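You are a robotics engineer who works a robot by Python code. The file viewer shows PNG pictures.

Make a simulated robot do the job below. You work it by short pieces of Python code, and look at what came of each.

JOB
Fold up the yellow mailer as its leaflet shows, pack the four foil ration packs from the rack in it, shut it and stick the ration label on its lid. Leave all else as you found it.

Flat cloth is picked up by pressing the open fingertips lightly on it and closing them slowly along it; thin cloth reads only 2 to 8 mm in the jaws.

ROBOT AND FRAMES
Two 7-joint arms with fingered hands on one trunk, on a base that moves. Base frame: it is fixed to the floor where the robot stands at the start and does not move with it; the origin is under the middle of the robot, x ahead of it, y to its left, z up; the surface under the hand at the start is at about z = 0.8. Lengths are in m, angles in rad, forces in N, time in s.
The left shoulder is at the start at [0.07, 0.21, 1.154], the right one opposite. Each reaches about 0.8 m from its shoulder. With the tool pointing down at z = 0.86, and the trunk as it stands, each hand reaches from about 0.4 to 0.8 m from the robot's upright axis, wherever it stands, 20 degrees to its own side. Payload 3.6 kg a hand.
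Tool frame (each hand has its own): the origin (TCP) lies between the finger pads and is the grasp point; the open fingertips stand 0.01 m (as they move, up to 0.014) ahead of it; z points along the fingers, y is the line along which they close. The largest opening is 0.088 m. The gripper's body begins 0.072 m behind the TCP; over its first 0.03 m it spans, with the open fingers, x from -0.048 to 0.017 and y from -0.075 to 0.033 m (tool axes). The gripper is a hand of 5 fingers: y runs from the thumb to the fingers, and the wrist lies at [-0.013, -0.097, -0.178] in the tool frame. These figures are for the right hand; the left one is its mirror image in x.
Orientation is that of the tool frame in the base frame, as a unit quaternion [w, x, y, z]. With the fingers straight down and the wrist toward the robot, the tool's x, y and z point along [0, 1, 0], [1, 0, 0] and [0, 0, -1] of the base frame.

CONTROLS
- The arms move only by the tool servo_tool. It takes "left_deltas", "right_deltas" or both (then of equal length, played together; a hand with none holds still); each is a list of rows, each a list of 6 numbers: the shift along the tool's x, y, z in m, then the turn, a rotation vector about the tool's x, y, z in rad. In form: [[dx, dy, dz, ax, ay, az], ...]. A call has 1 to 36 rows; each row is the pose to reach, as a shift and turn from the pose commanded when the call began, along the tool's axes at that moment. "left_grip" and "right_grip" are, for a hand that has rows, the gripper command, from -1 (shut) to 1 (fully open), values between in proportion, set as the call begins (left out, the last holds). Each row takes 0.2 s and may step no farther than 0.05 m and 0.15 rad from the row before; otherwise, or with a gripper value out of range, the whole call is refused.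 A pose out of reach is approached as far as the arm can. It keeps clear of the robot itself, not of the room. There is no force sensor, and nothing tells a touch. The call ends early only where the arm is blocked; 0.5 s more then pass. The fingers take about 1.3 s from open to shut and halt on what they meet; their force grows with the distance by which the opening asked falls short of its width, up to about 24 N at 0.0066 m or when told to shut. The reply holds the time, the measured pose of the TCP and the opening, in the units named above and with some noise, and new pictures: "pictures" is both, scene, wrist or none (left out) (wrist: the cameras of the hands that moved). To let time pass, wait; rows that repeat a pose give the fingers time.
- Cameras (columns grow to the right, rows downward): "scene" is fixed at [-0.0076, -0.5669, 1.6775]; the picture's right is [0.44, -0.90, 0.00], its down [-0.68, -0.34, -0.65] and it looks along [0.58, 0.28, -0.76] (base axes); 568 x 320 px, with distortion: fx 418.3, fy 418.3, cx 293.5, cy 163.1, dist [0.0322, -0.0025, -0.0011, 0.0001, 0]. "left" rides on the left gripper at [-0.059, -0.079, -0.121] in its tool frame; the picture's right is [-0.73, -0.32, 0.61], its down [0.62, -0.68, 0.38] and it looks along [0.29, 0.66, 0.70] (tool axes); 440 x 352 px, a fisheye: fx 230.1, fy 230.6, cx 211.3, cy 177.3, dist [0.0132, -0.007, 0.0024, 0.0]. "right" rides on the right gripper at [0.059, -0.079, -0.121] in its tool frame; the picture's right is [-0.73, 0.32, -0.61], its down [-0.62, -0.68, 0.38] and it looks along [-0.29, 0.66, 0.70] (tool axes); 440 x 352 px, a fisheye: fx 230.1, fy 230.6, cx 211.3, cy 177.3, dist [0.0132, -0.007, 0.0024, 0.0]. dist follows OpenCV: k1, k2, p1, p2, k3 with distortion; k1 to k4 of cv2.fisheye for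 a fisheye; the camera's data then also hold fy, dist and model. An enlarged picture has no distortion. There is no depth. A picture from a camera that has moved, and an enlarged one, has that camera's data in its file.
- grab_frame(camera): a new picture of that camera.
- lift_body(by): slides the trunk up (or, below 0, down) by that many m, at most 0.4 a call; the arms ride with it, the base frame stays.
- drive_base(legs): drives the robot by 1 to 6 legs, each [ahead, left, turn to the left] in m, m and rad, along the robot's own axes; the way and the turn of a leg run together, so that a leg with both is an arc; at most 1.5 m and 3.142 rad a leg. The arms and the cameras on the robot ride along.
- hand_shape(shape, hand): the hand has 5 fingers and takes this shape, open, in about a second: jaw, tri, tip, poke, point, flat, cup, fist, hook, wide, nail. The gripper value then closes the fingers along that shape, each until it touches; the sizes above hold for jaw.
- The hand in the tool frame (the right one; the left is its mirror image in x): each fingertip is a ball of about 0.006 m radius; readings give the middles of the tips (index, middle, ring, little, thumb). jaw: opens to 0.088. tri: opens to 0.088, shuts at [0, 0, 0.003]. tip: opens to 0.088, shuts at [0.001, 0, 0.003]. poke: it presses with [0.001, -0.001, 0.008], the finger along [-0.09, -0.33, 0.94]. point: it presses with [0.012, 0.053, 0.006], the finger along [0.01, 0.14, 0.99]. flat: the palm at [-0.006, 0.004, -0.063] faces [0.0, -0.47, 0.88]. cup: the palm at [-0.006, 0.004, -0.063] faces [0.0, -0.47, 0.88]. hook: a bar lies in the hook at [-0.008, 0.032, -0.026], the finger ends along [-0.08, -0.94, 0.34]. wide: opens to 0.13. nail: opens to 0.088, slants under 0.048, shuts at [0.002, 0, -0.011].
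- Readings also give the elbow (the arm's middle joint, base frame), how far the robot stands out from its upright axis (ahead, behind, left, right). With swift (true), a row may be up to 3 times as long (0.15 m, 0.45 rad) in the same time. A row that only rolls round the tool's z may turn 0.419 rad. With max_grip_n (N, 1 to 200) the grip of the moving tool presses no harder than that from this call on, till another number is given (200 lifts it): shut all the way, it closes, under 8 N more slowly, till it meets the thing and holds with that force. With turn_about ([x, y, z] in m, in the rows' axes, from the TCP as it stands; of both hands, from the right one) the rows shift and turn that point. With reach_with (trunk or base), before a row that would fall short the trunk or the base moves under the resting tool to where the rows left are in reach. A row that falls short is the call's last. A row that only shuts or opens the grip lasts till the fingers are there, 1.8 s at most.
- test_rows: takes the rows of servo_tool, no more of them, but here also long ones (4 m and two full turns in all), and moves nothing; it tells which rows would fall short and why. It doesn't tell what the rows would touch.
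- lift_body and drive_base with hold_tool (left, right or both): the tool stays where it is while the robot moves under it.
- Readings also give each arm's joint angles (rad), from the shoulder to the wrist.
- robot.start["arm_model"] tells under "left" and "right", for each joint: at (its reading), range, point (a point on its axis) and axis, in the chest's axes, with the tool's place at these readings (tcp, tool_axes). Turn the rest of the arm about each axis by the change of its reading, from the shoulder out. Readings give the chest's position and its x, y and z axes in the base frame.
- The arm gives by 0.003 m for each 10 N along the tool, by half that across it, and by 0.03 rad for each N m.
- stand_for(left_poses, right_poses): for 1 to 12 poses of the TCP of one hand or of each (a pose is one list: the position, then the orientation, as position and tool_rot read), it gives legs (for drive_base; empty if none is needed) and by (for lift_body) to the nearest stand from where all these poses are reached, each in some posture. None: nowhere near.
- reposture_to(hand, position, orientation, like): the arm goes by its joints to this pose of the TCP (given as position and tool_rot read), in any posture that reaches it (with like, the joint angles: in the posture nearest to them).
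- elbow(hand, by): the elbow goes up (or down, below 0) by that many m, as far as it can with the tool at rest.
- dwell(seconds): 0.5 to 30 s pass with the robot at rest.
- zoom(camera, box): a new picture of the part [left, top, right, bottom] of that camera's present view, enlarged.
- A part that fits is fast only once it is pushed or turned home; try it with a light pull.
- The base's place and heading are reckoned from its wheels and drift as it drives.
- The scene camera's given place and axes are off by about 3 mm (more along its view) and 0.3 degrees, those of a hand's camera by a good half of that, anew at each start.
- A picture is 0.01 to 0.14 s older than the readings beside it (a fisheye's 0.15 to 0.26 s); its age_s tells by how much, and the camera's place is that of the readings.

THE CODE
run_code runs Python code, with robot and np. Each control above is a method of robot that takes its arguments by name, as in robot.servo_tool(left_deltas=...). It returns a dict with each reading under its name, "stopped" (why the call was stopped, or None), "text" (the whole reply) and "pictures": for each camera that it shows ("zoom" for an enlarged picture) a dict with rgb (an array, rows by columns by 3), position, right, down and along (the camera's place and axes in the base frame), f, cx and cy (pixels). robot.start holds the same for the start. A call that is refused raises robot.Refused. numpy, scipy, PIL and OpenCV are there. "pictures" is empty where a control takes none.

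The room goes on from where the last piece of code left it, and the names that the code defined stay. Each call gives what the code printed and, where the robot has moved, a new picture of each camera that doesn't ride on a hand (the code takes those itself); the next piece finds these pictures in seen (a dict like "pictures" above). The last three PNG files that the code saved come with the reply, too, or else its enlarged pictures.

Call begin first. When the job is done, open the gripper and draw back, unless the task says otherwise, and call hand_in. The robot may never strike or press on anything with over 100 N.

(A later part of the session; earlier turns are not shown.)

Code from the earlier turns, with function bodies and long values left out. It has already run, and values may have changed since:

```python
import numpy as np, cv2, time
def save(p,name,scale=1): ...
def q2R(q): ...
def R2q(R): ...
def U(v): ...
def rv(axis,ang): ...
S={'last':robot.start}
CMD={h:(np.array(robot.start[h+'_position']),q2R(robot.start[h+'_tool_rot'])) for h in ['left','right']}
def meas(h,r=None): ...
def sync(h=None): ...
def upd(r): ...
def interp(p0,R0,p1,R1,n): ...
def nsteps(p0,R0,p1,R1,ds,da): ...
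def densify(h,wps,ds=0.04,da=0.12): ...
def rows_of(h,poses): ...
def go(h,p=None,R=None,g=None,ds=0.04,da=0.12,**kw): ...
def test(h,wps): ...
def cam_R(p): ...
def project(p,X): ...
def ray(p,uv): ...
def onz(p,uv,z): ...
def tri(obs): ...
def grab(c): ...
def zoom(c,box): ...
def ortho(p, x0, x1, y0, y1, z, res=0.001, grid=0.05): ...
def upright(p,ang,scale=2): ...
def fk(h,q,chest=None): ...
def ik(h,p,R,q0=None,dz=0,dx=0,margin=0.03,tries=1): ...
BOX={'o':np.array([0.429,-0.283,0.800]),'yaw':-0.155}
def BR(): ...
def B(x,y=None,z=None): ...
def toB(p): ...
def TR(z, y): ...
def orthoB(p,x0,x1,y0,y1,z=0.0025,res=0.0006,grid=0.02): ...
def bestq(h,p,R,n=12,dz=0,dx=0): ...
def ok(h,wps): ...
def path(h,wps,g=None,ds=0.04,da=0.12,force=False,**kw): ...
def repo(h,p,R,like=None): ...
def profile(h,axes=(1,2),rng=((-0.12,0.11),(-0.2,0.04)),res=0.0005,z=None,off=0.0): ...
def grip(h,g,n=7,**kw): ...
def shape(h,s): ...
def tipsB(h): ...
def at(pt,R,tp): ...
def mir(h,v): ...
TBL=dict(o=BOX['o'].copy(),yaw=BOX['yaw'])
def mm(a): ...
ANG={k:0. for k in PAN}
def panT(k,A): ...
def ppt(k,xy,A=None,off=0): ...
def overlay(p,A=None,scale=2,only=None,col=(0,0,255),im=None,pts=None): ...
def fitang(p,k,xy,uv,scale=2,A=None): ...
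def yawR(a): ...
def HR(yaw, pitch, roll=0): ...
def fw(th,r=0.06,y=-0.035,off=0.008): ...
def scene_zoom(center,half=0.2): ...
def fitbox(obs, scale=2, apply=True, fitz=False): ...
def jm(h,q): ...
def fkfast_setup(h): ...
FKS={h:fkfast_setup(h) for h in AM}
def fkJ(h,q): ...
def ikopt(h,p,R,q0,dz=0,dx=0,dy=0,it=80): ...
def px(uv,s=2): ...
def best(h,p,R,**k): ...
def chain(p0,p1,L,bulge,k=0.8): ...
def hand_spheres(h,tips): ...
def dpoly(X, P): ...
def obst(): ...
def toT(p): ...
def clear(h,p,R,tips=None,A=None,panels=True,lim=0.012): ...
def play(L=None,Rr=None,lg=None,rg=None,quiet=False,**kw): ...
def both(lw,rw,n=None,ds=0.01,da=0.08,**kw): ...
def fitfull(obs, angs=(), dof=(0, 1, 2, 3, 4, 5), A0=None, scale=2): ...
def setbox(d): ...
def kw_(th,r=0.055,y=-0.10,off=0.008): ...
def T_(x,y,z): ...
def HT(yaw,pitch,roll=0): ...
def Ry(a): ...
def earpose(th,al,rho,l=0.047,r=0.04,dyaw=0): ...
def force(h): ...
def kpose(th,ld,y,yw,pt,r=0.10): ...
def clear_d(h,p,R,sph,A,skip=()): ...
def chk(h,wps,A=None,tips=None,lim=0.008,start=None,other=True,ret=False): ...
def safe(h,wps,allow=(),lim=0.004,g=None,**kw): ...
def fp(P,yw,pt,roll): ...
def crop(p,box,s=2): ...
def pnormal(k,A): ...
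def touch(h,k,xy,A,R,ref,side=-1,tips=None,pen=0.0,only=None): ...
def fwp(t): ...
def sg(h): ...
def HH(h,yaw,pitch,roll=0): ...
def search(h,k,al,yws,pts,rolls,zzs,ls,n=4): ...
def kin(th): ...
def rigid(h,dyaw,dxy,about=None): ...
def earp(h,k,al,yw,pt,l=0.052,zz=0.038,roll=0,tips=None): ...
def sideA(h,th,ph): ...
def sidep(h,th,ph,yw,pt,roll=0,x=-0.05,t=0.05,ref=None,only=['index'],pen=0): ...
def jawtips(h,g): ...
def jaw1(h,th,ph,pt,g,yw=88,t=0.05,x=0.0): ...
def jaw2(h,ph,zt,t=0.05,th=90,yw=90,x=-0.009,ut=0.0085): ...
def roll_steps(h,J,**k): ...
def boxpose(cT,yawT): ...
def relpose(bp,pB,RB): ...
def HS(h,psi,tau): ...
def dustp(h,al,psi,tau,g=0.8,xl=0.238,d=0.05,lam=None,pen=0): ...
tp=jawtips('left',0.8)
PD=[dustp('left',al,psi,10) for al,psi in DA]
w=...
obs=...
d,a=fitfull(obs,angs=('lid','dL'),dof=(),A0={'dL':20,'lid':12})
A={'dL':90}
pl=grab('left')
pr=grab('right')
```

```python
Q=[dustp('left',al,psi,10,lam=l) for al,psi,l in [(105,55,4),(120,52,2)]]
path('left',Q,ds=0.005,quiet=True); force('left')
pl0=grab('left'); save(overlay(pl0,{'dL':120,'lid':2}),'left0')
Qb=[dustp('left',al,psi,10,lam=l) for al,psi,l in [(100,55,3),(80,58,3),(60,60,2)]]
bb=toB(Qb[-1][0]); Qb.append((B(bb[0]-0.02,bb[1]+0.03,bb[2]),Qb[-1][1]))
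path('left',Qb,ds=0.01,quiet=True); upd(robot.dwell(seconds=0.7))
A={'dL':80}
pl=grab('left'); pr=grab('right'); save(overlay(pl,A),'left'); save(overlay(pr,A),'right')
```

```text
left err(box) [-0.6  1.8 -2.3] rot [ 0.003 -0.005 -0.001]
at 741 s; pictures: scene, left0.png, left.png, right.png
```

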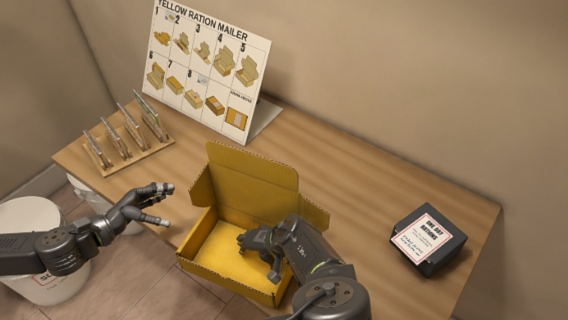

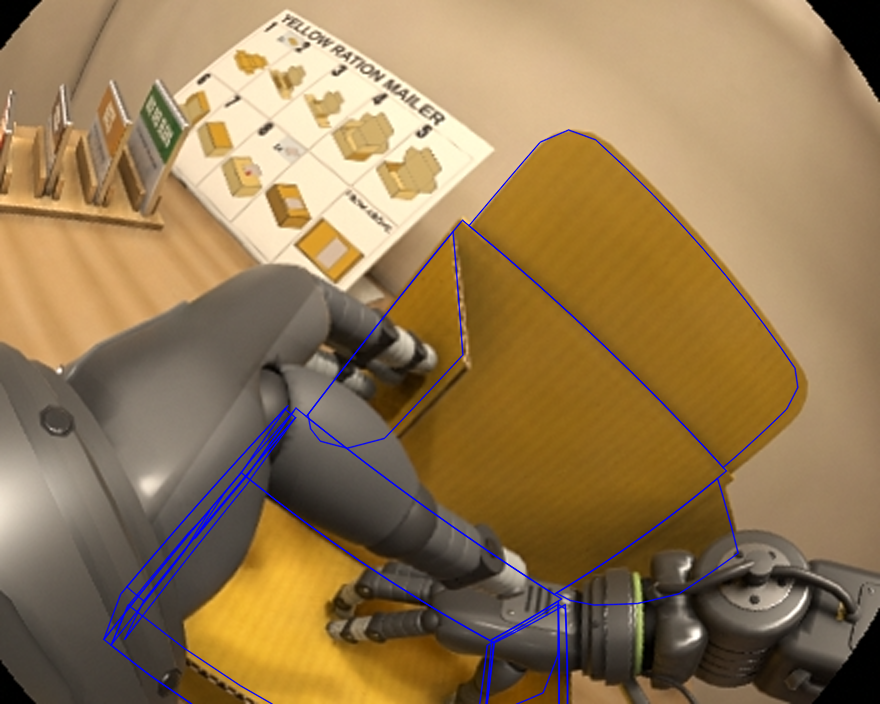

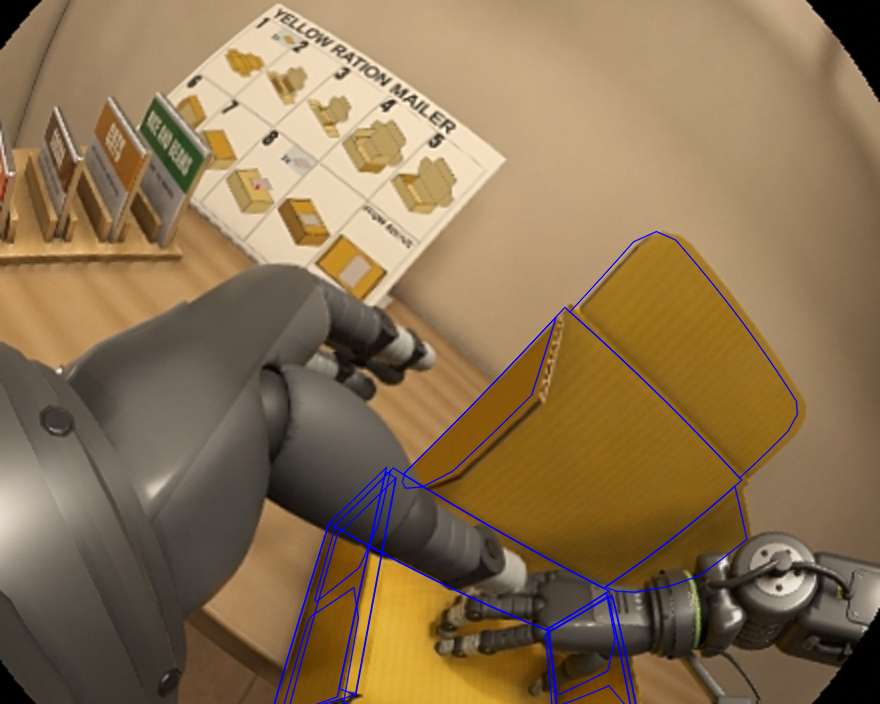

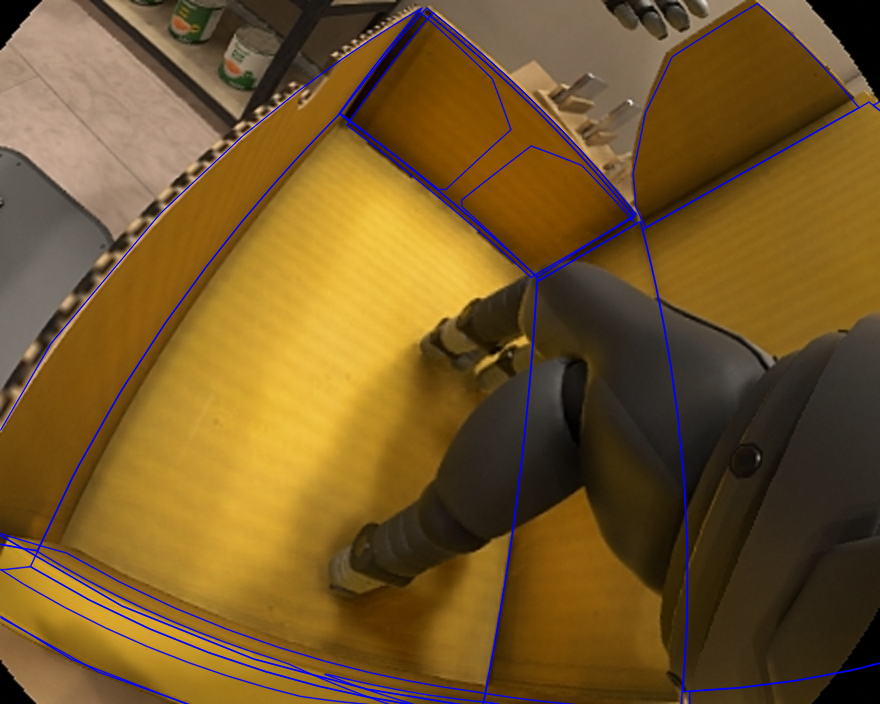

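```python
obs=[(pl,'dL',(263,170),(542,402)),(pr,'dL',(263,170),(753,0)),(pr,'dL',(212,170),(668,53)),(pl,'lid',(293,104),(568,308)),(pr,'lid',(293,104),(866,96)),(pl,'lid',(293,-104),(747,481))]
d,a=fitfull(obs,angs=('lid','dL'),dof=(),A0={'dL':80,'lid':0})
ANG.update({'dL':a['dL'],'lid':a['lid']})
print(ppt('tuck',[[0.293,0],[0.362,0]],ANG))
print(S['last']['right_elbow'],toB(S['last']['right_elbow']))
```

```text
mm [0. 0. 0.] deg [0. 0. 0.] {'lid': 0.5, 'dL': 82.7} res [-5.  3.  3.  1.  2.  4. -2.  1.  0. -1. -4.  2.]
[[0.0813 0.     0.2199]
 [0.0831 0.     0.2889]]
[0.176, -0.5272, 1.1667] [-0.1826 -0.2609  0.3667]
at 741 s; pictures: none, as the robot has not moved
```

```python
def tuckp(h,al,yw,pt,g=0.8,y=0.04,t=0.052,lam=None,pen=0,roll=0):
    tp=jawtips(h,g); A={'tuck':al}
    if lam is not None: A['lid']=lam
    return touch(h,'tuck',[0.293+t,y],A,HH(h,yw,pt,roll),tp[1],tips=tp,only=['index','middle','ring'],pen=pen)
TA=[(0,0,35),(15,3,37),(30,6,40),(45,7,42),(60,7,43),(75,6,44),(90,5,45),(100,4,45)]
for yw in (10,25):
  PT=[tuckp('left',al,yw,pt,lam=l) for al,l,pt in TA]
  for (al,l,pt),(p,R) in zip(TA,PT):
    b=best('left',p,R)
    print(al,toB(p).round(3),toB(p+R@tp[1]).round(3),toB(p+R@tp[4]).round(3),clear('left',p,R,tips=tp,A={'tuck':al,'lid':l}),'|',round(b[1],4),round(b[2],2),b[0].round(2))
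print(clear('right',*meas('right'),A={'tuck':100,'lid':10},lim=0.03))
```

```text
0 [0.068 0.038 0.247] [0.108 0.04  0.271] [0.032 0.044 0.22 ] tuck:index-2 | 0.0045 0.01 [ 0.65  0.1  -0.94  1.91  2.76  1.4  -2.27]
15 [0.035 0.038 0.249] [0.074 0.04  0.274] [0.    0.044 0.22 ] tuck:index-2 | 0.0068 0.0 [ 0.57  0.1  -0.97  2.01 -0.48 -1.41  0.86]
30 [0.01  0.038 0.242] [0.047 0.04  0.269] [-0.024  0.043  0.211] tuck:index0 | 0.0046 0.0 [ 0.48  0.1  -1.01  2.07 -0.61 -1.41  0.87]
45 [-0.005  0.037  0.232] [0.032 0.04  0.261] [-0.038  0.043  0.201] tuck:index0 | 0.0039 0.04 [ 0.4   0.1  -1.03  2.09 -0.7  -1.37  0.89]
60 [-0.015  0.037  0.221] [0.022 0.04  0.25 ] [-0.047  0.043  0.189] tuck:index0 | 0.0018 0.08 [ 0.34  0.1  -1.04  2.09  2.37  1.33 -2.24]
75 [-0.018  0.037  0.208] [0.018 0.04  0.238] [-0.049  0.043  0.176] tuck:index0 | 0.0 0.12 [ 0.31  0.11 -1.05  2.08  2.32  1.29 -2.2 ]
90 [-0.018  0.037  0.195] [0.018 0.04  0.225] [-0.049  0.043  0.161] tuck:middle0 | 0.0 0.16 [ 0.29  0.13 -1.07  2.04  2.28  1.25 -2.14]
100 [-0.015  0.037  0.187] [0.02  0.04  0.217] [-0.046  0.043  0.153] tuck:middle0 | 0.0 0.18 [ 0.29  0.14 -1.07  2.02  2.27  1.24 -2.11]
0 [0.071 0.048 0.247] [0.111 0.04  0.271] [0.038 0.064 0.22 ] tuck:index-2 | 0.0 0.24 [ 1.21  0.48 -1.49  1.98  0.04 -1.17  1.38]
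15 [0.039 0.048 0.25 ] [0.077 0.04  0.275] [0.006 0.063 0.221] tuck:index-1 | 0.0 0.16 [ 0.93  0.44 -1.26  2.1  -0.1  -1.26  1.16]
30 [0.012 0.047 0.243] [0.05 0.04 0.27] [-0.019  0.062  0.213] tuck:index0 | 0.0 0.17 [ 0.68  0.38 -1.11  2.17 -0.27 -1.24  1.  ]
45 [-0.003  0.047  0.234] [0.033 0.04  0.262] [-0.033  0.061  0.202] tuck:index0 | 0.0 0.21 [ 0.55  0.36 -1.08  2.2  -0.38 -1.2   0.96]
60 [-0.013  0.047  0.222] [0.022 0.04  0.251] [-0.043  0.061  0.19 ] tuck:index0 | 0.0 0.25 [ 0.48  0.35 -1.08  2.2  -0.46 -1.16  0.96]
75 [-0.017  0.047  0.209] [0.018 0.04  0.239] [-0.046  0.06   0.176] tuck:index0 | 0.0 0.3 [ 0.44  0.36 -1.09  2.18 -0.52 -1.12  0.99]
90 [-0.017  0.046  0.195] [0.018 0.04  0.225] [-0.046  0.06   0.161] tuck:middle0 | 0.0 0.35 [ 0.42  0.37 -1.11  2.15 -0.59 -1.07  1.05]
100 [-0.015  0.046  0.187] [0.02  0.04  0.217] [-0.043  0.06   0.153] tuck:middle0 | 0.0 0.36 [ 0.42  0.38 -1.12  2.13 -0.61 -1.05  1.07]
table:thumb2 base:thumb-2 K:little15 lid:wrist13 tuck:wrist-12 eFR:thumb24 eKR:thumb24 dR:wrist4 sR:thumb28 rR:wrist25 iR:thumb20
at 741 s; pictures: none, as the robot has not moved
```

```python
for x,yw,pt in [(-0.015,70,0),(-0.02,65,0),(-0.015,75,0)]:
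    p,R=B(x,-0.035,0.012),HR(yw,pt-1)
    print(x,yw,clear('right',p,R,A={'tuck':100,'lid':10},lim=0.03),[round(best('right',p,R,dz=dz)[2],2) for dz in (0,0.06)])
for yw in (25,35):
  for dz in (0,0.06):
    PT=[tuckp('left',al,yw,pt,lam=l,y=0.05) for al,l,pt in TA]
    print(yw,dz,[round(float(best('left',p,R,dz=dz)[2]),2) for p,R in PT])
```

```text
-0.015 70 table:index3 base:index-1 tuck:wrist-2 eFR:thumb23 sR:thumb28 rR:wrist28 iR:thumb20 [np.float64(0.8), np.float64(0.78)]
-0.02 65 table:index3 base:index-1 F:thumb24 tuck:wrist6 eFR:thumb25 sR:thumb29 rR:wrist28 iR:thumb21 [np.float64(0.84), np.float64(0.82)]
-0.015 75 table:index3 base:index-1 tuck:wrist-6 eFR:thumb22 sR:thumb26 rR:wrist28 iR:thumb18 [np.float64(0.75), np.float64(0.85)]
25 0 [0.25, 0.17, 0.18, 0.22, 0.26, 0.31, 0.34, 0.36]
25 0.06 [0.36, 0.31, 0.33, 0.37, 0.4, 0.44, 0.48, 0.49]
35 0 [0.52, 0.4, 0.32, 0.28, 0.27, 0.29, 0.32, 0.35]
35 0.06 [0.6, 0.49, 0.42, 0.4, 0.4, 0.43, 0.47, 0.5]
at 741 s; pictures: none, as the robot has not moved
```

```python
path('right',[(B(0.011,-0.035,0.025),HR(82,-1))],ds=0.008,quiet=True)
Rh=HR(65,0)
safe('right',[(B(-0.02,-0.038,0.025),Rh)],ds=0.015,quiet=True)
path('right',[(B(-0.02,-0.038,-0.003),Rh)],ds=0.006,quiet=True); force('right')
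PT=[tuckp('left',al,32,pt,lam=l,y=0.05) for al,l,pt in TA]
b0=toB(PT[0][0]); R0=PT[0][1]
w=[(B(-0.05,0.19,0.24),CMD['left'][1]),(B(-0.02,0.13,0.30),R0),(B(b0[0]+0.012,b0[1],b0[2]+0.045),R0),(B(b0[0]+0.012,b0[1],b0[2]),R0)]
chk('left',w,lim=0.02); print(test('left',w+PT))
safe('left',w[:3],ds=0.03,quiet=True); force('left')
pl=grab('left'); pr=grab('right'); save(overlay(pl),'left'); save(overlay(pr),'right'); print(tipsB('left')[:3],S['last']['left_joint angles'])
```

```text
chk right clear
right err(box) [ 0.7  2.4 13. ] rot [ 0.021 -0.024 -0.004]
chk left lid:thumb18@4.0 tuck:index2@4.0
left hand would fall short: row 2, 3, 4, 5, 6, 7, 8, 9 (row 2: joint 4 at its end (1 is at the shoulder); short by 0.057 m and 0.96 rad; another posture of the arm reaches the last pose; with reach_with the robot looks for a place from which the rows are in reach)
left fingertips at the last pose, as now bent (base frame): [[0.354, -0.217, 1.011], [0.362, -0.205, 1.015], [0.367, -0.192, 1.018], [0.363, -0.176, 1.026], [0.301, -0.182, 0.95]]
chk left clear
left hand would fall short: row 2, 3 (row 2: joint 4 at its end (1 is at the shoulder); short by 0.057 m and 0.96 rad; another posture of the arm reaches the last pose; with reach_with the robot looks for a place from which the rows are in reach)
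Traceback (most recent call last):
  File "code162", line 9, in <module>
    safe('left',w[:3],ds=0.03,quiet=True); force('left')
    ~~~~^^^^^^^^^^^^^^^^^^^^^^^^^^^^^^^^^
  File "code73", line 30, in safe
    return path(h,wps,g=g,**kw)
  File "code12", line 8, in path
    if not force and not ok(h,wps): raise RuntimeError('not reachable')
                                    ^^^^^^^^^^^^^^^^^^^^^^^^^^^^^^^^^^^
RuntimeError: not reachable
at 746 s; pictures: scene
```

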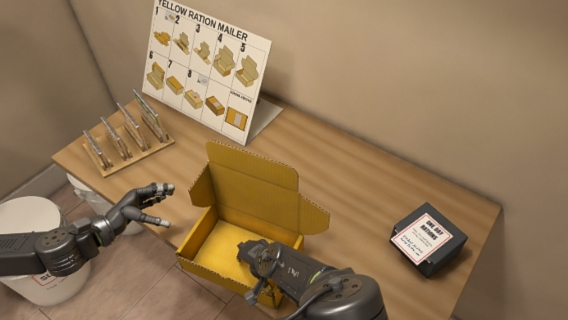

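```python
print(S['last']['left_joint angles'],FKS['left'][5].round(2).tolist())
tail=[(B(b0[0]+0.012,b0[1],b0[2]+0.045),R0),(B(b0[0]+0.012,b0[1],b0[2]),R0)]
c1=[(B(-0.02,0.24,0.18),HH('left',75,25)),(B(0.02,0.2,0.28),HH('left',55,30)),(B(0.05,0.13,0.30),R0)]
c2=[(B(0.0,0.22,0.22),CMD['left'][1]),(B(0.03,0.2,0.28),HH('left',55,40)),(B(0.05,0.13,0.30),R0)]
for c in (c1,c2):
    print(test('left',c+tail+PT).split('\n')[0]); chk('left',c+tail[:1],lim=0.02)
```

```text
[0.119, 0.71, -0.913, 2.196, 2.365, 0.778, -0.368] [[-1.15, 2.97], [0.1, 2.57], [-2.57, 2.57], [0.03, 2.51], [-2.86, 2.86], [-1.41, 1.41], [-3.0, 3.0]]
every row is in reach
chk left tuck:thumb19@4.0
left hand would fall short: row 3, 4, 5, 6, 7, 8, 9, 10, 11 (row 3: joint 3, 5 at its end (1 is at the shoulder); short by 0.02 m and 0.105 rad; another posture of the arm reaches the last pose; with reach_with the robot looks for a place from which the rows are in reach)
chk left tuck:thumb19@4.0
at 746 s; pictures: scene
```

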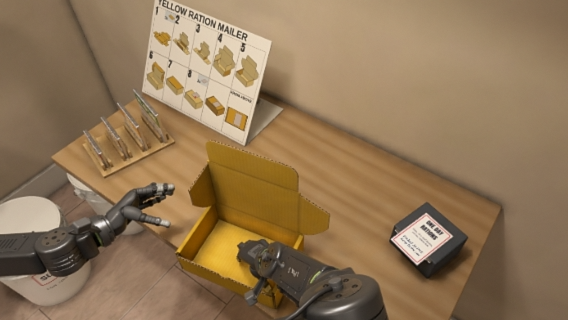

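```python
safe('left',c1[:1],ds=0.03,quiet=True); print(S['last']['left_joint angles'])
print(test('left',c1[1:]+tail+PT).split('\n')[0])
safe('left',c1[1:]+tail[:1],ds=0.025,quiet=True); force('left')
pl=grab('left'); pr=grab('right'); save(overlay(pl),'left'); save(overlay(pr),'right'); print(tipsB('left')[:3],S['last']['left_joint angles'])
print(test('left',tail[1:]+PT).split('\n')[0])
```

```text
chk left clear
[0.536, 1.119, -0.782, 1.991, 1.902, -0.686, -0.897]
every row is in reach
chk left clear
left err(box) [ 0.3  2.2 -3. ] rot [-0.001 -0.002 -0.001]
[[0.1149 0.041  0.3093]
 [0.1234 0.053  0.3131]
 [0.1302 0.0644 0.316 ]] [0.808, 0.398, -0.871, 2.011, 0.211, -1.096, 0.696]
every row is in reach
at 755 s; pictures: scene, left.png, right.png
```

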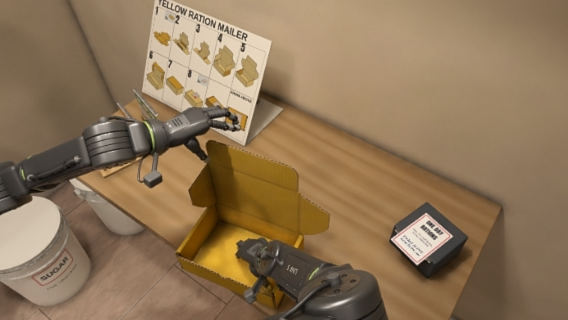

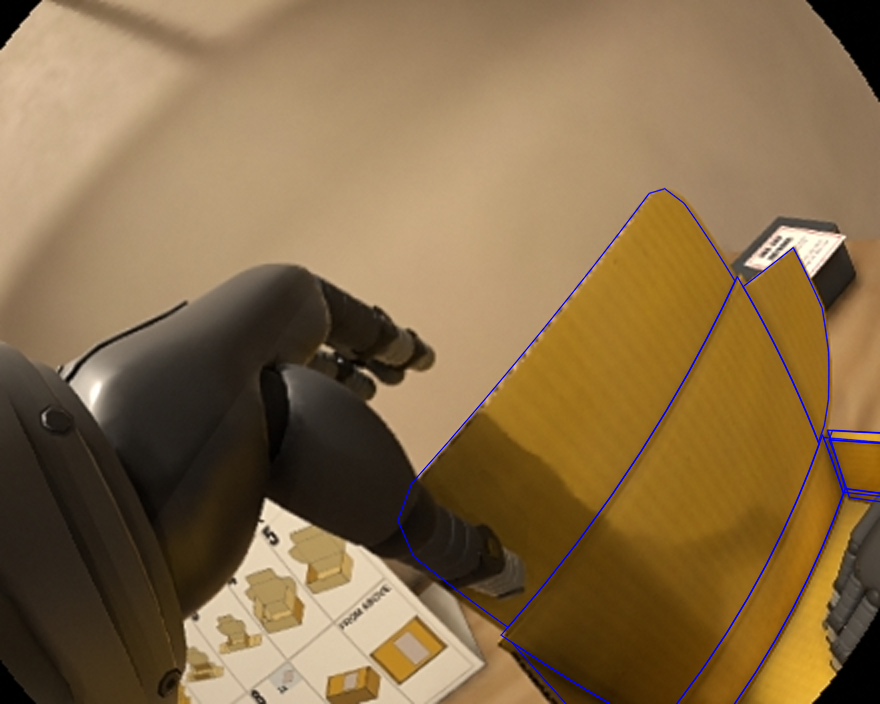

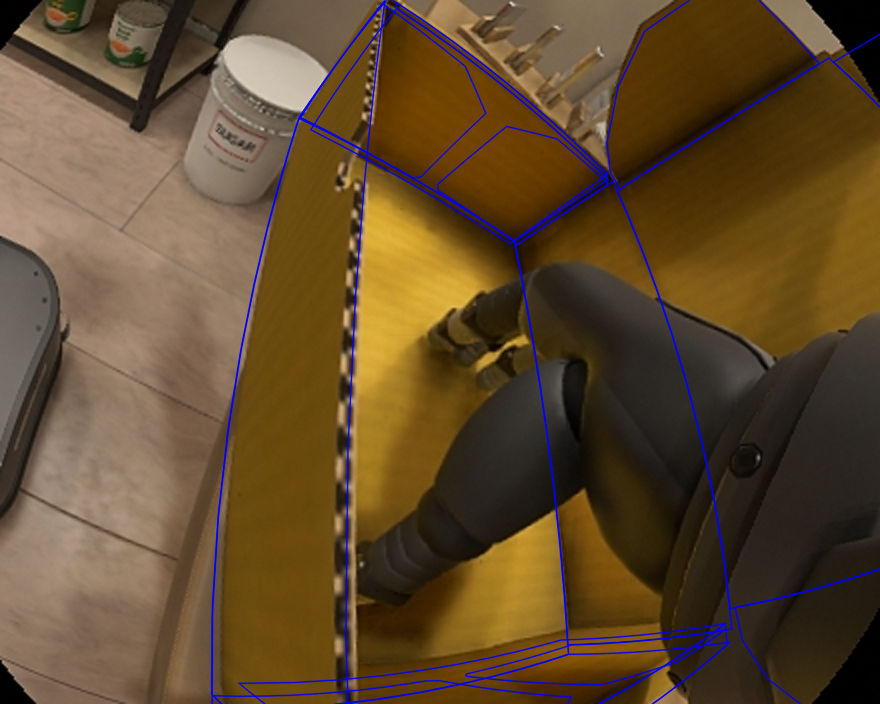

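```python
path('left',tail[1:],ds=0.012,quiet=True)
path('left',PT[:4],ds=0.006,quiet=True); force('left'); force('right')
A={'tuck':45,'lid':7}
pl=grab('left'); pr=grab('right'); save(overlay(pl,A),'left'); save(overlay(pr,A),'right'); print(tipsB('left')[:3])
```

```text
left err(box) [-0.2  0.9 -2.5] rot [-0.001  0.001  0.001]
right err(box) [ 2.5  5.4 13.3] rot [ 0.021 -0.022  0.004]
[[0.025  0.0395 0.2634]
 [0.0333 0.0518 0.2605]
 [0.0397 0.0634 0.2633]]
at 761 s; pictures: scene, left.png, right.png
```

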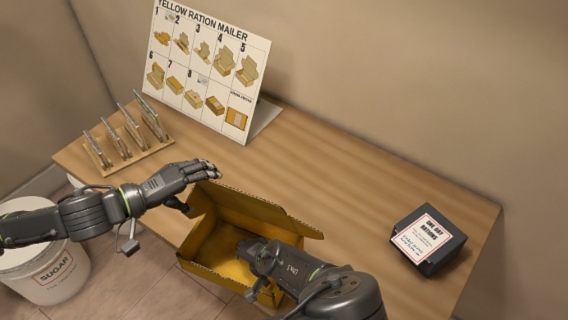

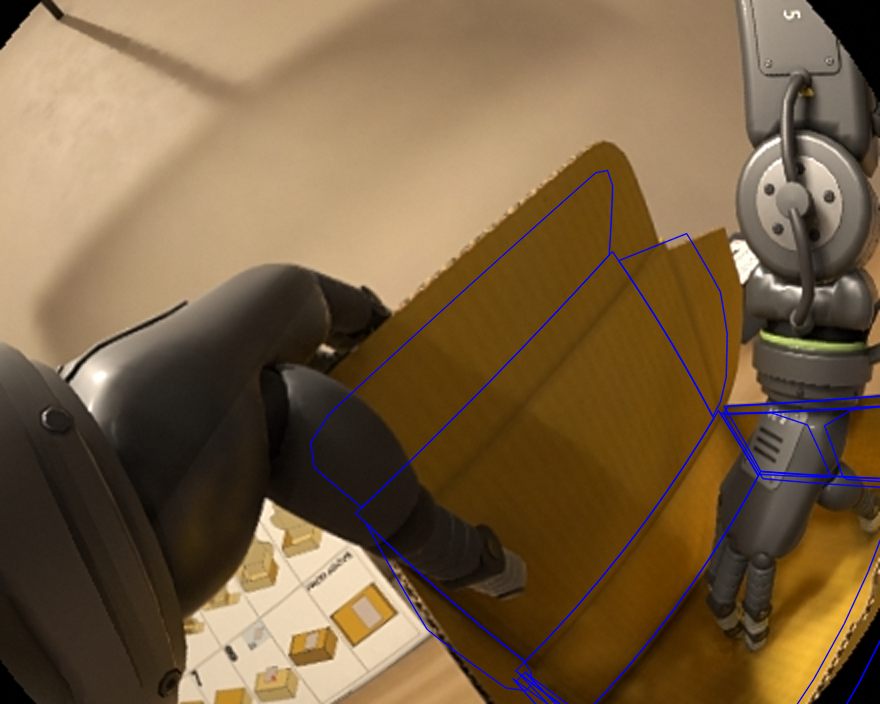

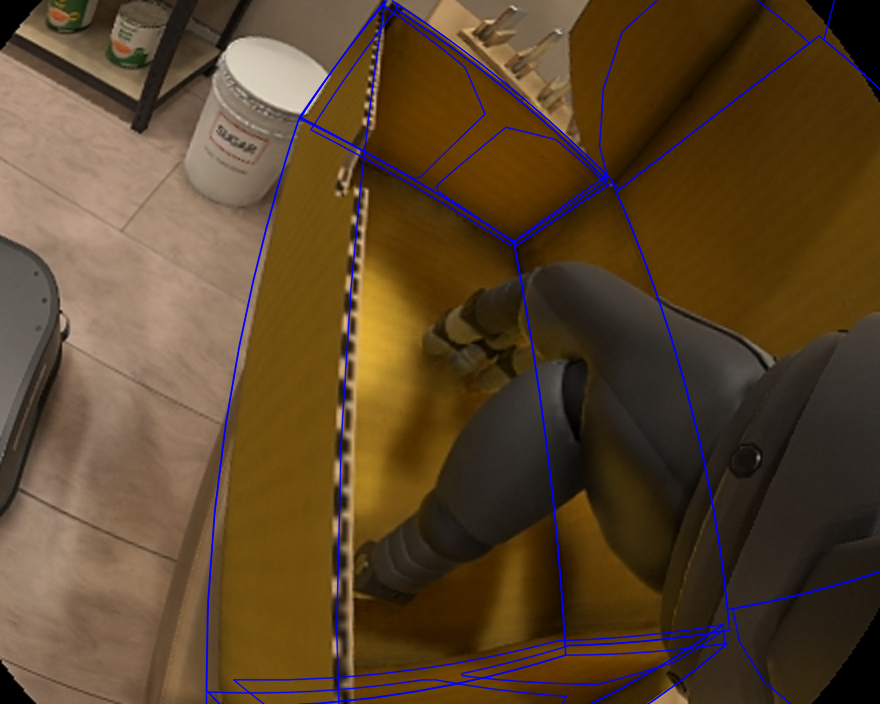

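```python
obs=[(pl,'tuck',(360,-88),(606,141)),(pl,'lid',(293,-104),(660,240)),(pl,'dR',(263,-170),(723,228))]
d,a=fitfull(obs,angs=('lid','tuck'),dof=(),A0={'tuck':10,'lid':20})
A={'lid':a['lid'],'tuck':a['tuck']}
print(clear('right',*meas('right'),A=A)); print(clear('left',*meas('left'),A=A,lim=0.02))
print(ppt('tuck',[[0.293,0.04],[0.362,0.04]],{**ANG,**A}))
save(overlay(pl,A),'left'); save(scene_zoom(B(0.02,0.05,0.17),0.2),'z',2)
```

```text
mm [0. 0. 0.] deg [0. 0. 0.] {'lid': 21.9, 'tuck': 5.6} res [ 0.  1.  0.  3. -0.  1.]
table:thumb2 base:thumb-2
tuck:index7
[[ 0.0286  0.04    0.2114]
 [-0.0011  0.04    0.2736]]
at 761 s; pictures: left.png, z.png
```

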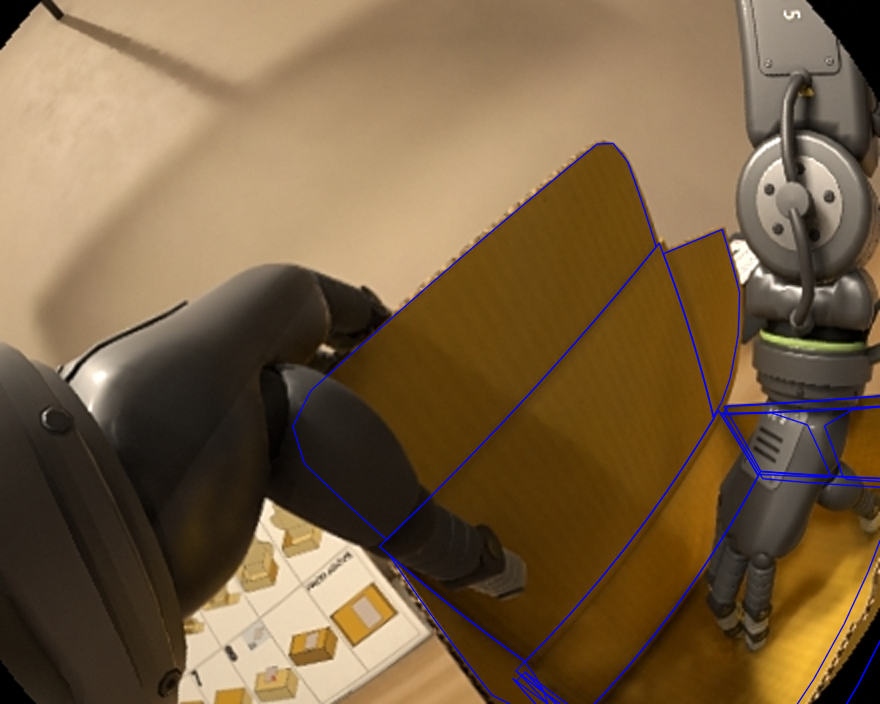

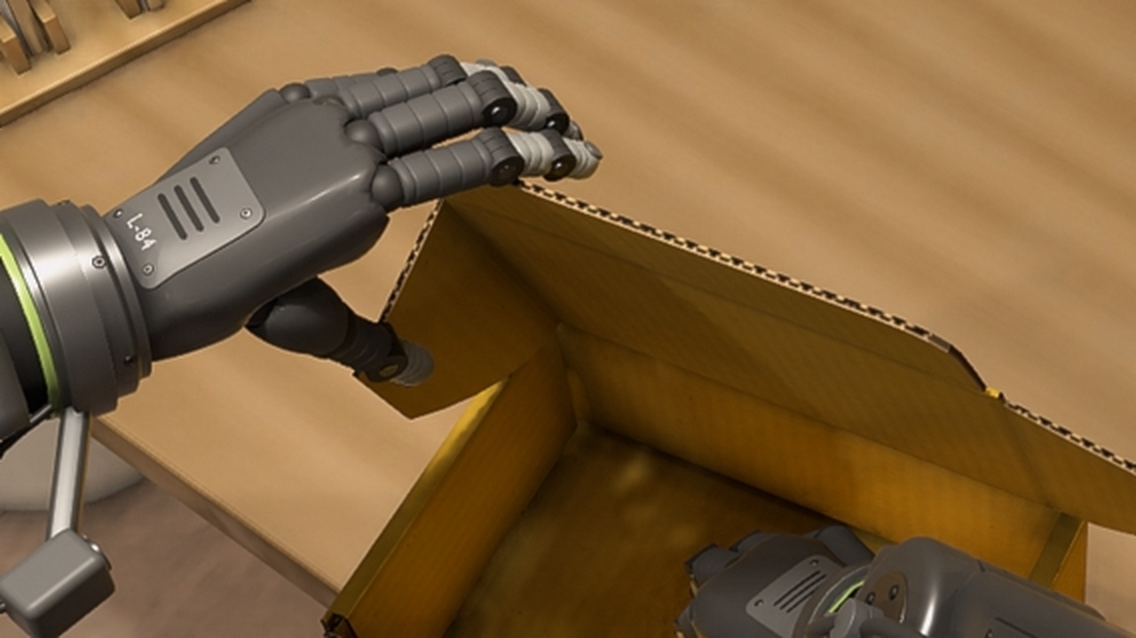

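```python
p0,R1=CMD['left']; b=toB(p0)
path('left',[(B(b[0]+0.006,b[1],b[2]-0.016),R1)],ds=0.004,quiet=True); force('left'); force('right')
pl=grab('left'); save(overlay(pl,{'lid':12,'tuck':40}),'left'); save(scene_zoom(B(0.02,0.05,0.17),0.2),'z',2); print(tipsB('left')[:3])
```

```text
left err(box) [-0.9  1.3 -0.8] rot [-0.004 -0.001 -0.002]
right err(box) [ 3.   5.6 13.4] rot [ 0.02  -0.026  0.004]
[[0.0286 0.0396 0.242 ]
 [0.0384 0.0522 0.2463]
 [0.0449 0.0639 0.2491]]
at 763 s; pictures: scene, left.png, z.png
```

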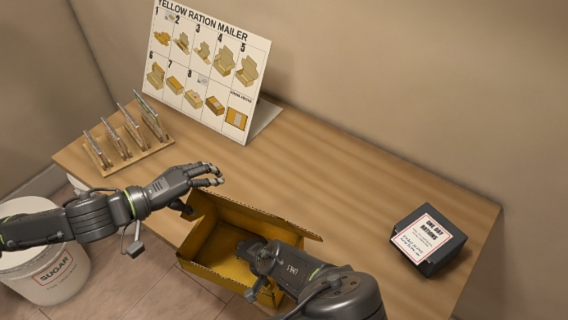

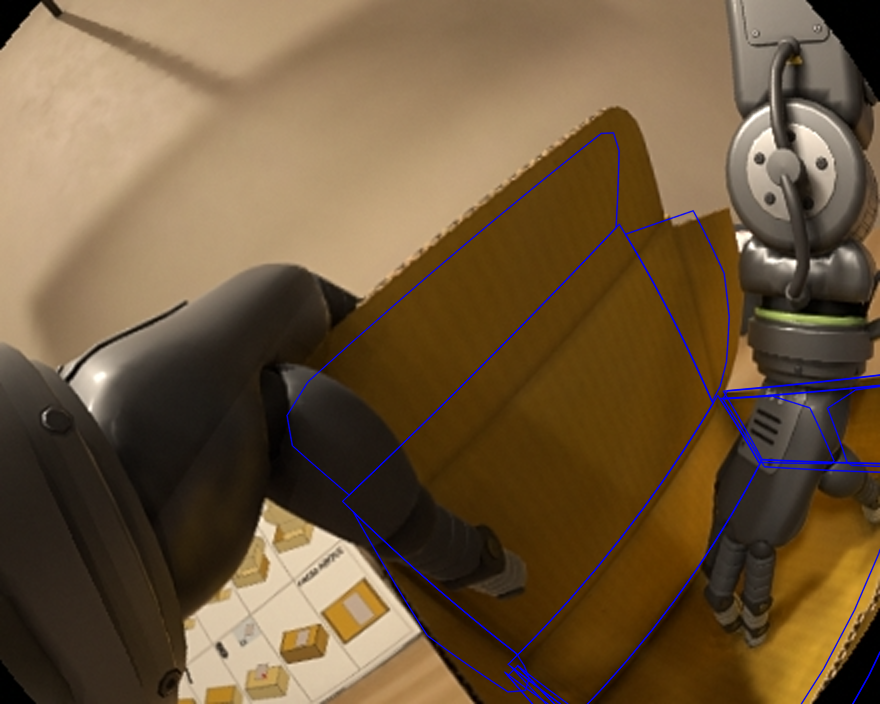

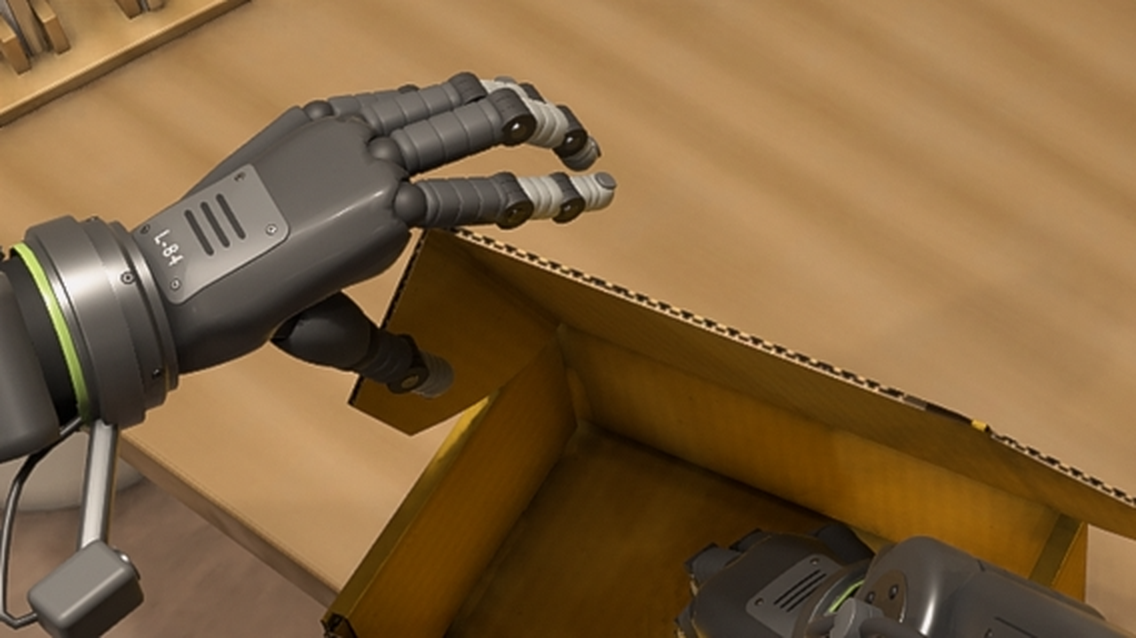

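```python
w=[(B(b[0],b[1],b[2]+0.005),R1),(B(b[0]+0.01,b[1],b[2]+0.03),R1),(B(b[0]+0.035,b[1]+0.005,b[2]+0.062),R1),(B(0.03,0.13,0.315),R0),(B(0.01,0.2,0.28),HH('left',55,30)),(B(-0.05,0.22,0.20),HH('left',65,15))]
print(test('left',w).split('\n')[0])
chk('left',w[2:],start=w[2],lim=0.02)
path('left',w[:3],ds=0.008,quiet=True)
safe('left',w[3:],ds=0.03,quiet=True); force('left')
pl=grab('left'); pr=grab('right'); save(overlay(pl),'left'); save(overlay(pr),'right'); print(S['last']['left_fingertips'])
```

```text
every row is in reach
chk left clear
chk left clear
left err(box) [ 2.5 -2.1 -2.3] rot [-0.004 -0.004 -0.001]
[[-0.0055, 0.0457, 0.0042], [0.0095, 0.0451, 0.0025], [0.0228, 0.0465, -0.0001], [0.035, 0.0443, -0.0138], [0.0001, -0.0456, 0.0023]]
at 770 s; pictures: scene, left.png, right.png
```

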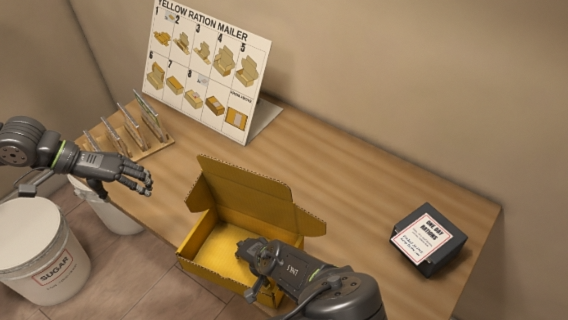

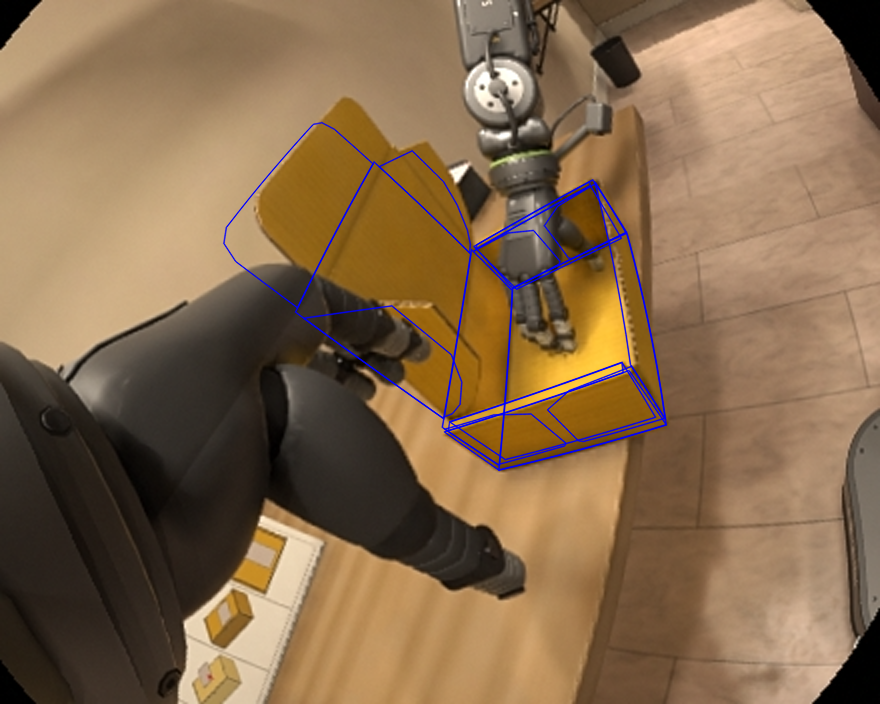

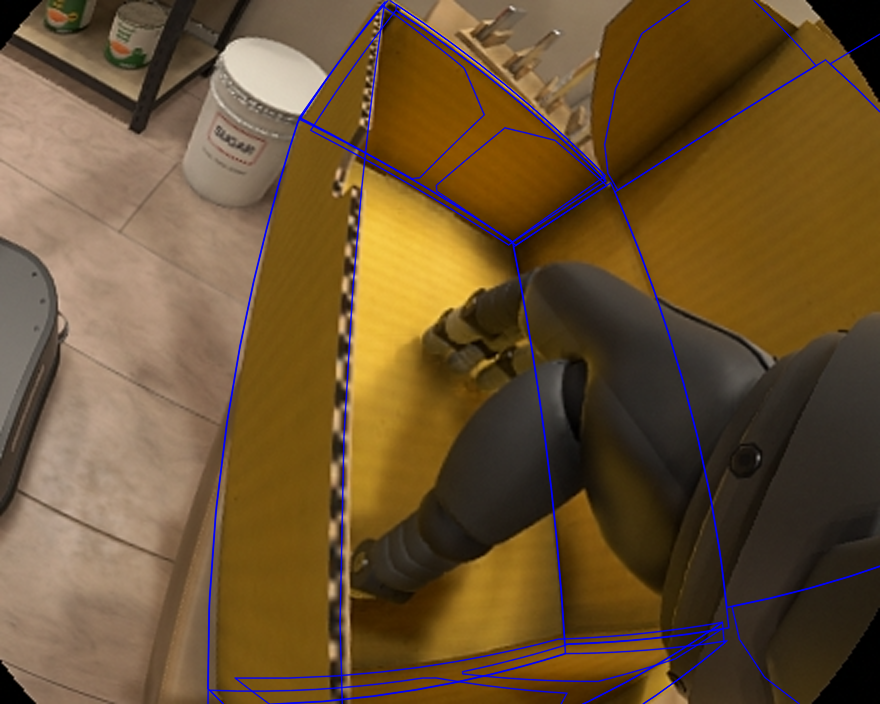

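```python
obs=[(pl,'tuck',(360,-88),(347,97)),(pl,'lid',(293,-104),(394,148)),(pl,'dR',(263,-170),(428,142)),(pl,'dL',(263,170),(432,303)),(pr,'lid',(293,104),(812,18))]
d,a=fitfull(obs,angs=('lid','tuck','dL'),dof=(),A0={'tuck':1,'lid':9})
ANG.update({k:a[k] for k in ('lid','tuck')})
path('right',[(B(-0.02,-0.038,0.025),Rh)],ds=0.008,quiet=True); sync('right')
safe('right',[(B(-0.025,-0.04,0.105),Rh),(B(-0.03,-0.11,0.125),HR(80,0))],ds=0.02,quiet=True)
shape('right','jaw'); grip('right',-0.2,n=6,quiet=True)
w=[(B(-0.024,-0.113,0.11),HR(88,0)),(B(-0.024,-0.113,0.05),HR(88,0))]
chk('right',w,lim=0.015); print(test('right',w).split('\n')[0])
```

```text
mm [0. 0. 0.] deg [0. 0. 0.] {'lid': 10.8, 'tuck': 1.3, 'dL': 83.3} res [ 0.  0. -0. -1. -1. -1.  1.  0. -4.  3.]
chk right clear
chk right eFR:middle14@2.0 sR:thumb13@1.6 rR:middle10@1.5 iR:middle10@1.6
every row is in reach
at 777 s; pictures: scene
```

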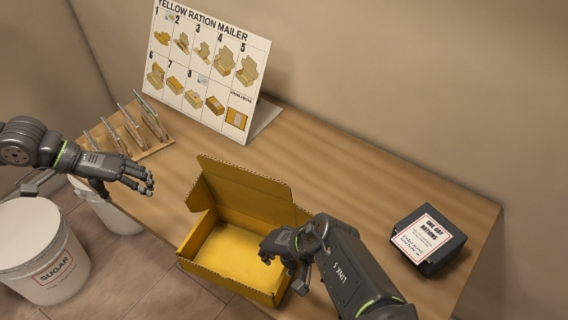

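```python
path('right',w,ds=0.012,quiet=True)
grip('right',-1,n=6,quiet=True,max_grip_n=16); print(S['last']['right_opening']); force('right')
pB=toB(CMD['right'][0]); RB=BR().T@CMD['right'][1]
c0=toT(BOX['o']); y0=np.degrees(BOX['yaw']-TBL['yaw']); print(c0,y0)
w=[]
for s,(cx,cy,yy) in enumerate([(c0[0]+0.02,c0[1]+0.002,y0-10),(-0.04,0.03,-4)]):
    bp=boxpose((cx,cy),yy); w.append(relpose(bp,pB+[0,0,0.001],RB))
path('right',w,ds=0.005,da=0.025,quiet=True); force('right')
BOX.update(bp)
pr=grab('right'); pl=grab('left')
save(overlay(pr),'right'); save(overlay(pl),'left')
```

```text
0.0025
right err(box) [-1.6 -1.2  2. ] rot [ 0.     0.004 -0.001]
[-0.0821  0.0095  0.    ] 11.835485088836917
right err(box) [-2.3 -1.6  0.4] rot [-0.002  0.002  0.001]
at 784 s; pictures: scene, right.png, left.png
```

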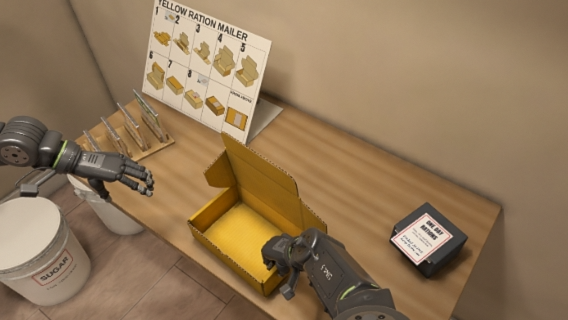

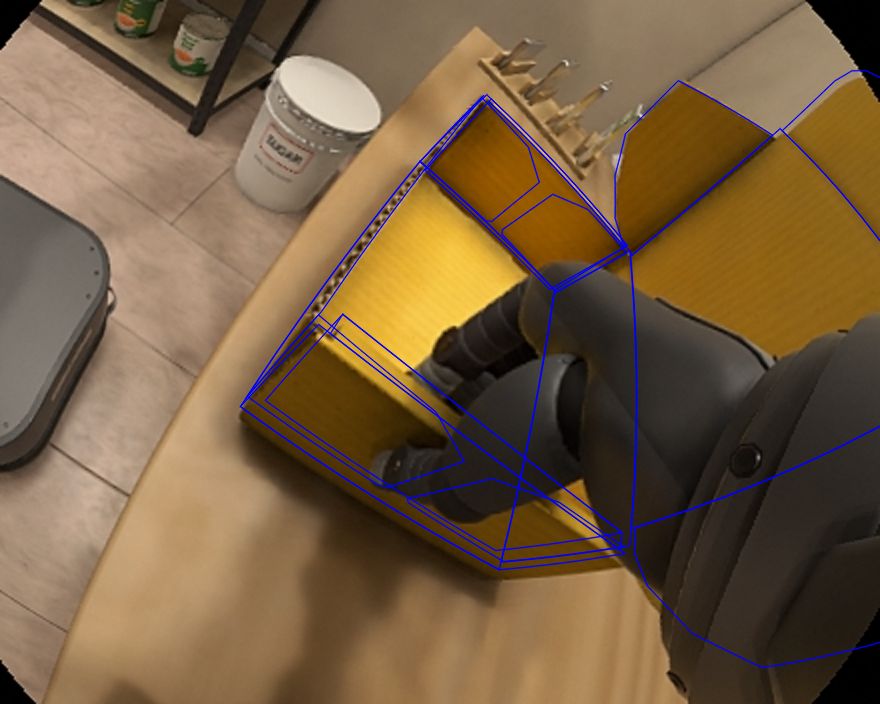

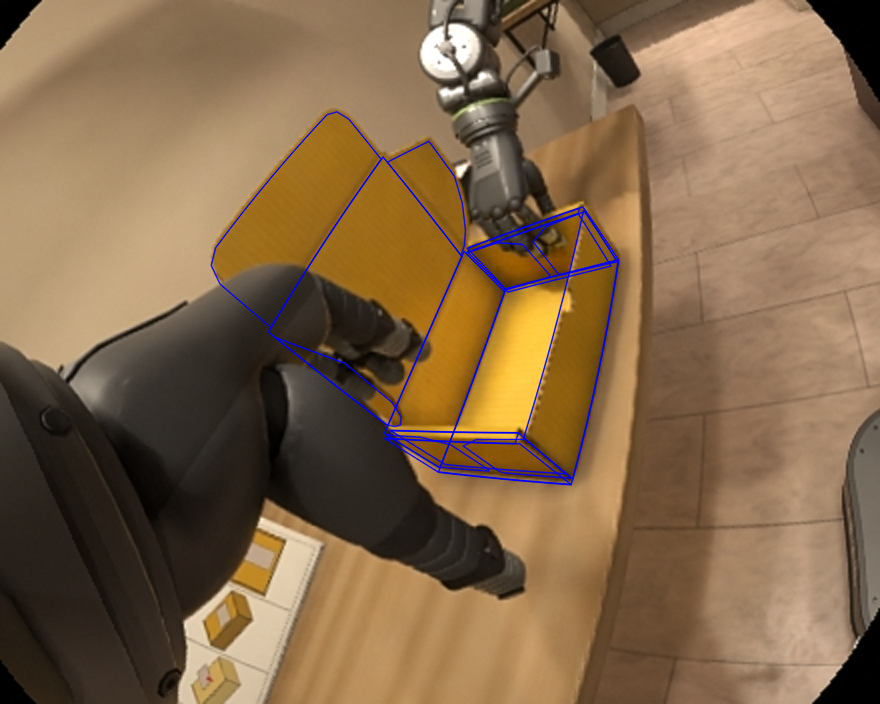

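```python
p0,R0=CMD['right']; pb=toB(p0)
grip('right',-0.2,n=6,quiet=True)
safe('right',[(B(pb[0],pb[1],0.11),R0),(B(-0.06,-0.13,0.16),HR(70,5))],ds=0.015,quiet=True,lim=0.001)
pr=grab('right'); pl=grab('left')
save(overlay(pr),'right'); save(overlay(pl),'left')
a_=orthoB(pl,-0.12,0.12,-0.16,0.16,z=0.075,res=0.0004); b_=orthoB(pr,-0.12,0.12,-0.16,0.16,z=0.075,res=0.0004)
save(np.vstack([a_,b_]),'o')
```

```text
chk right clear
at 789 s; pictures: scene, right.png, left.png, o.png
```

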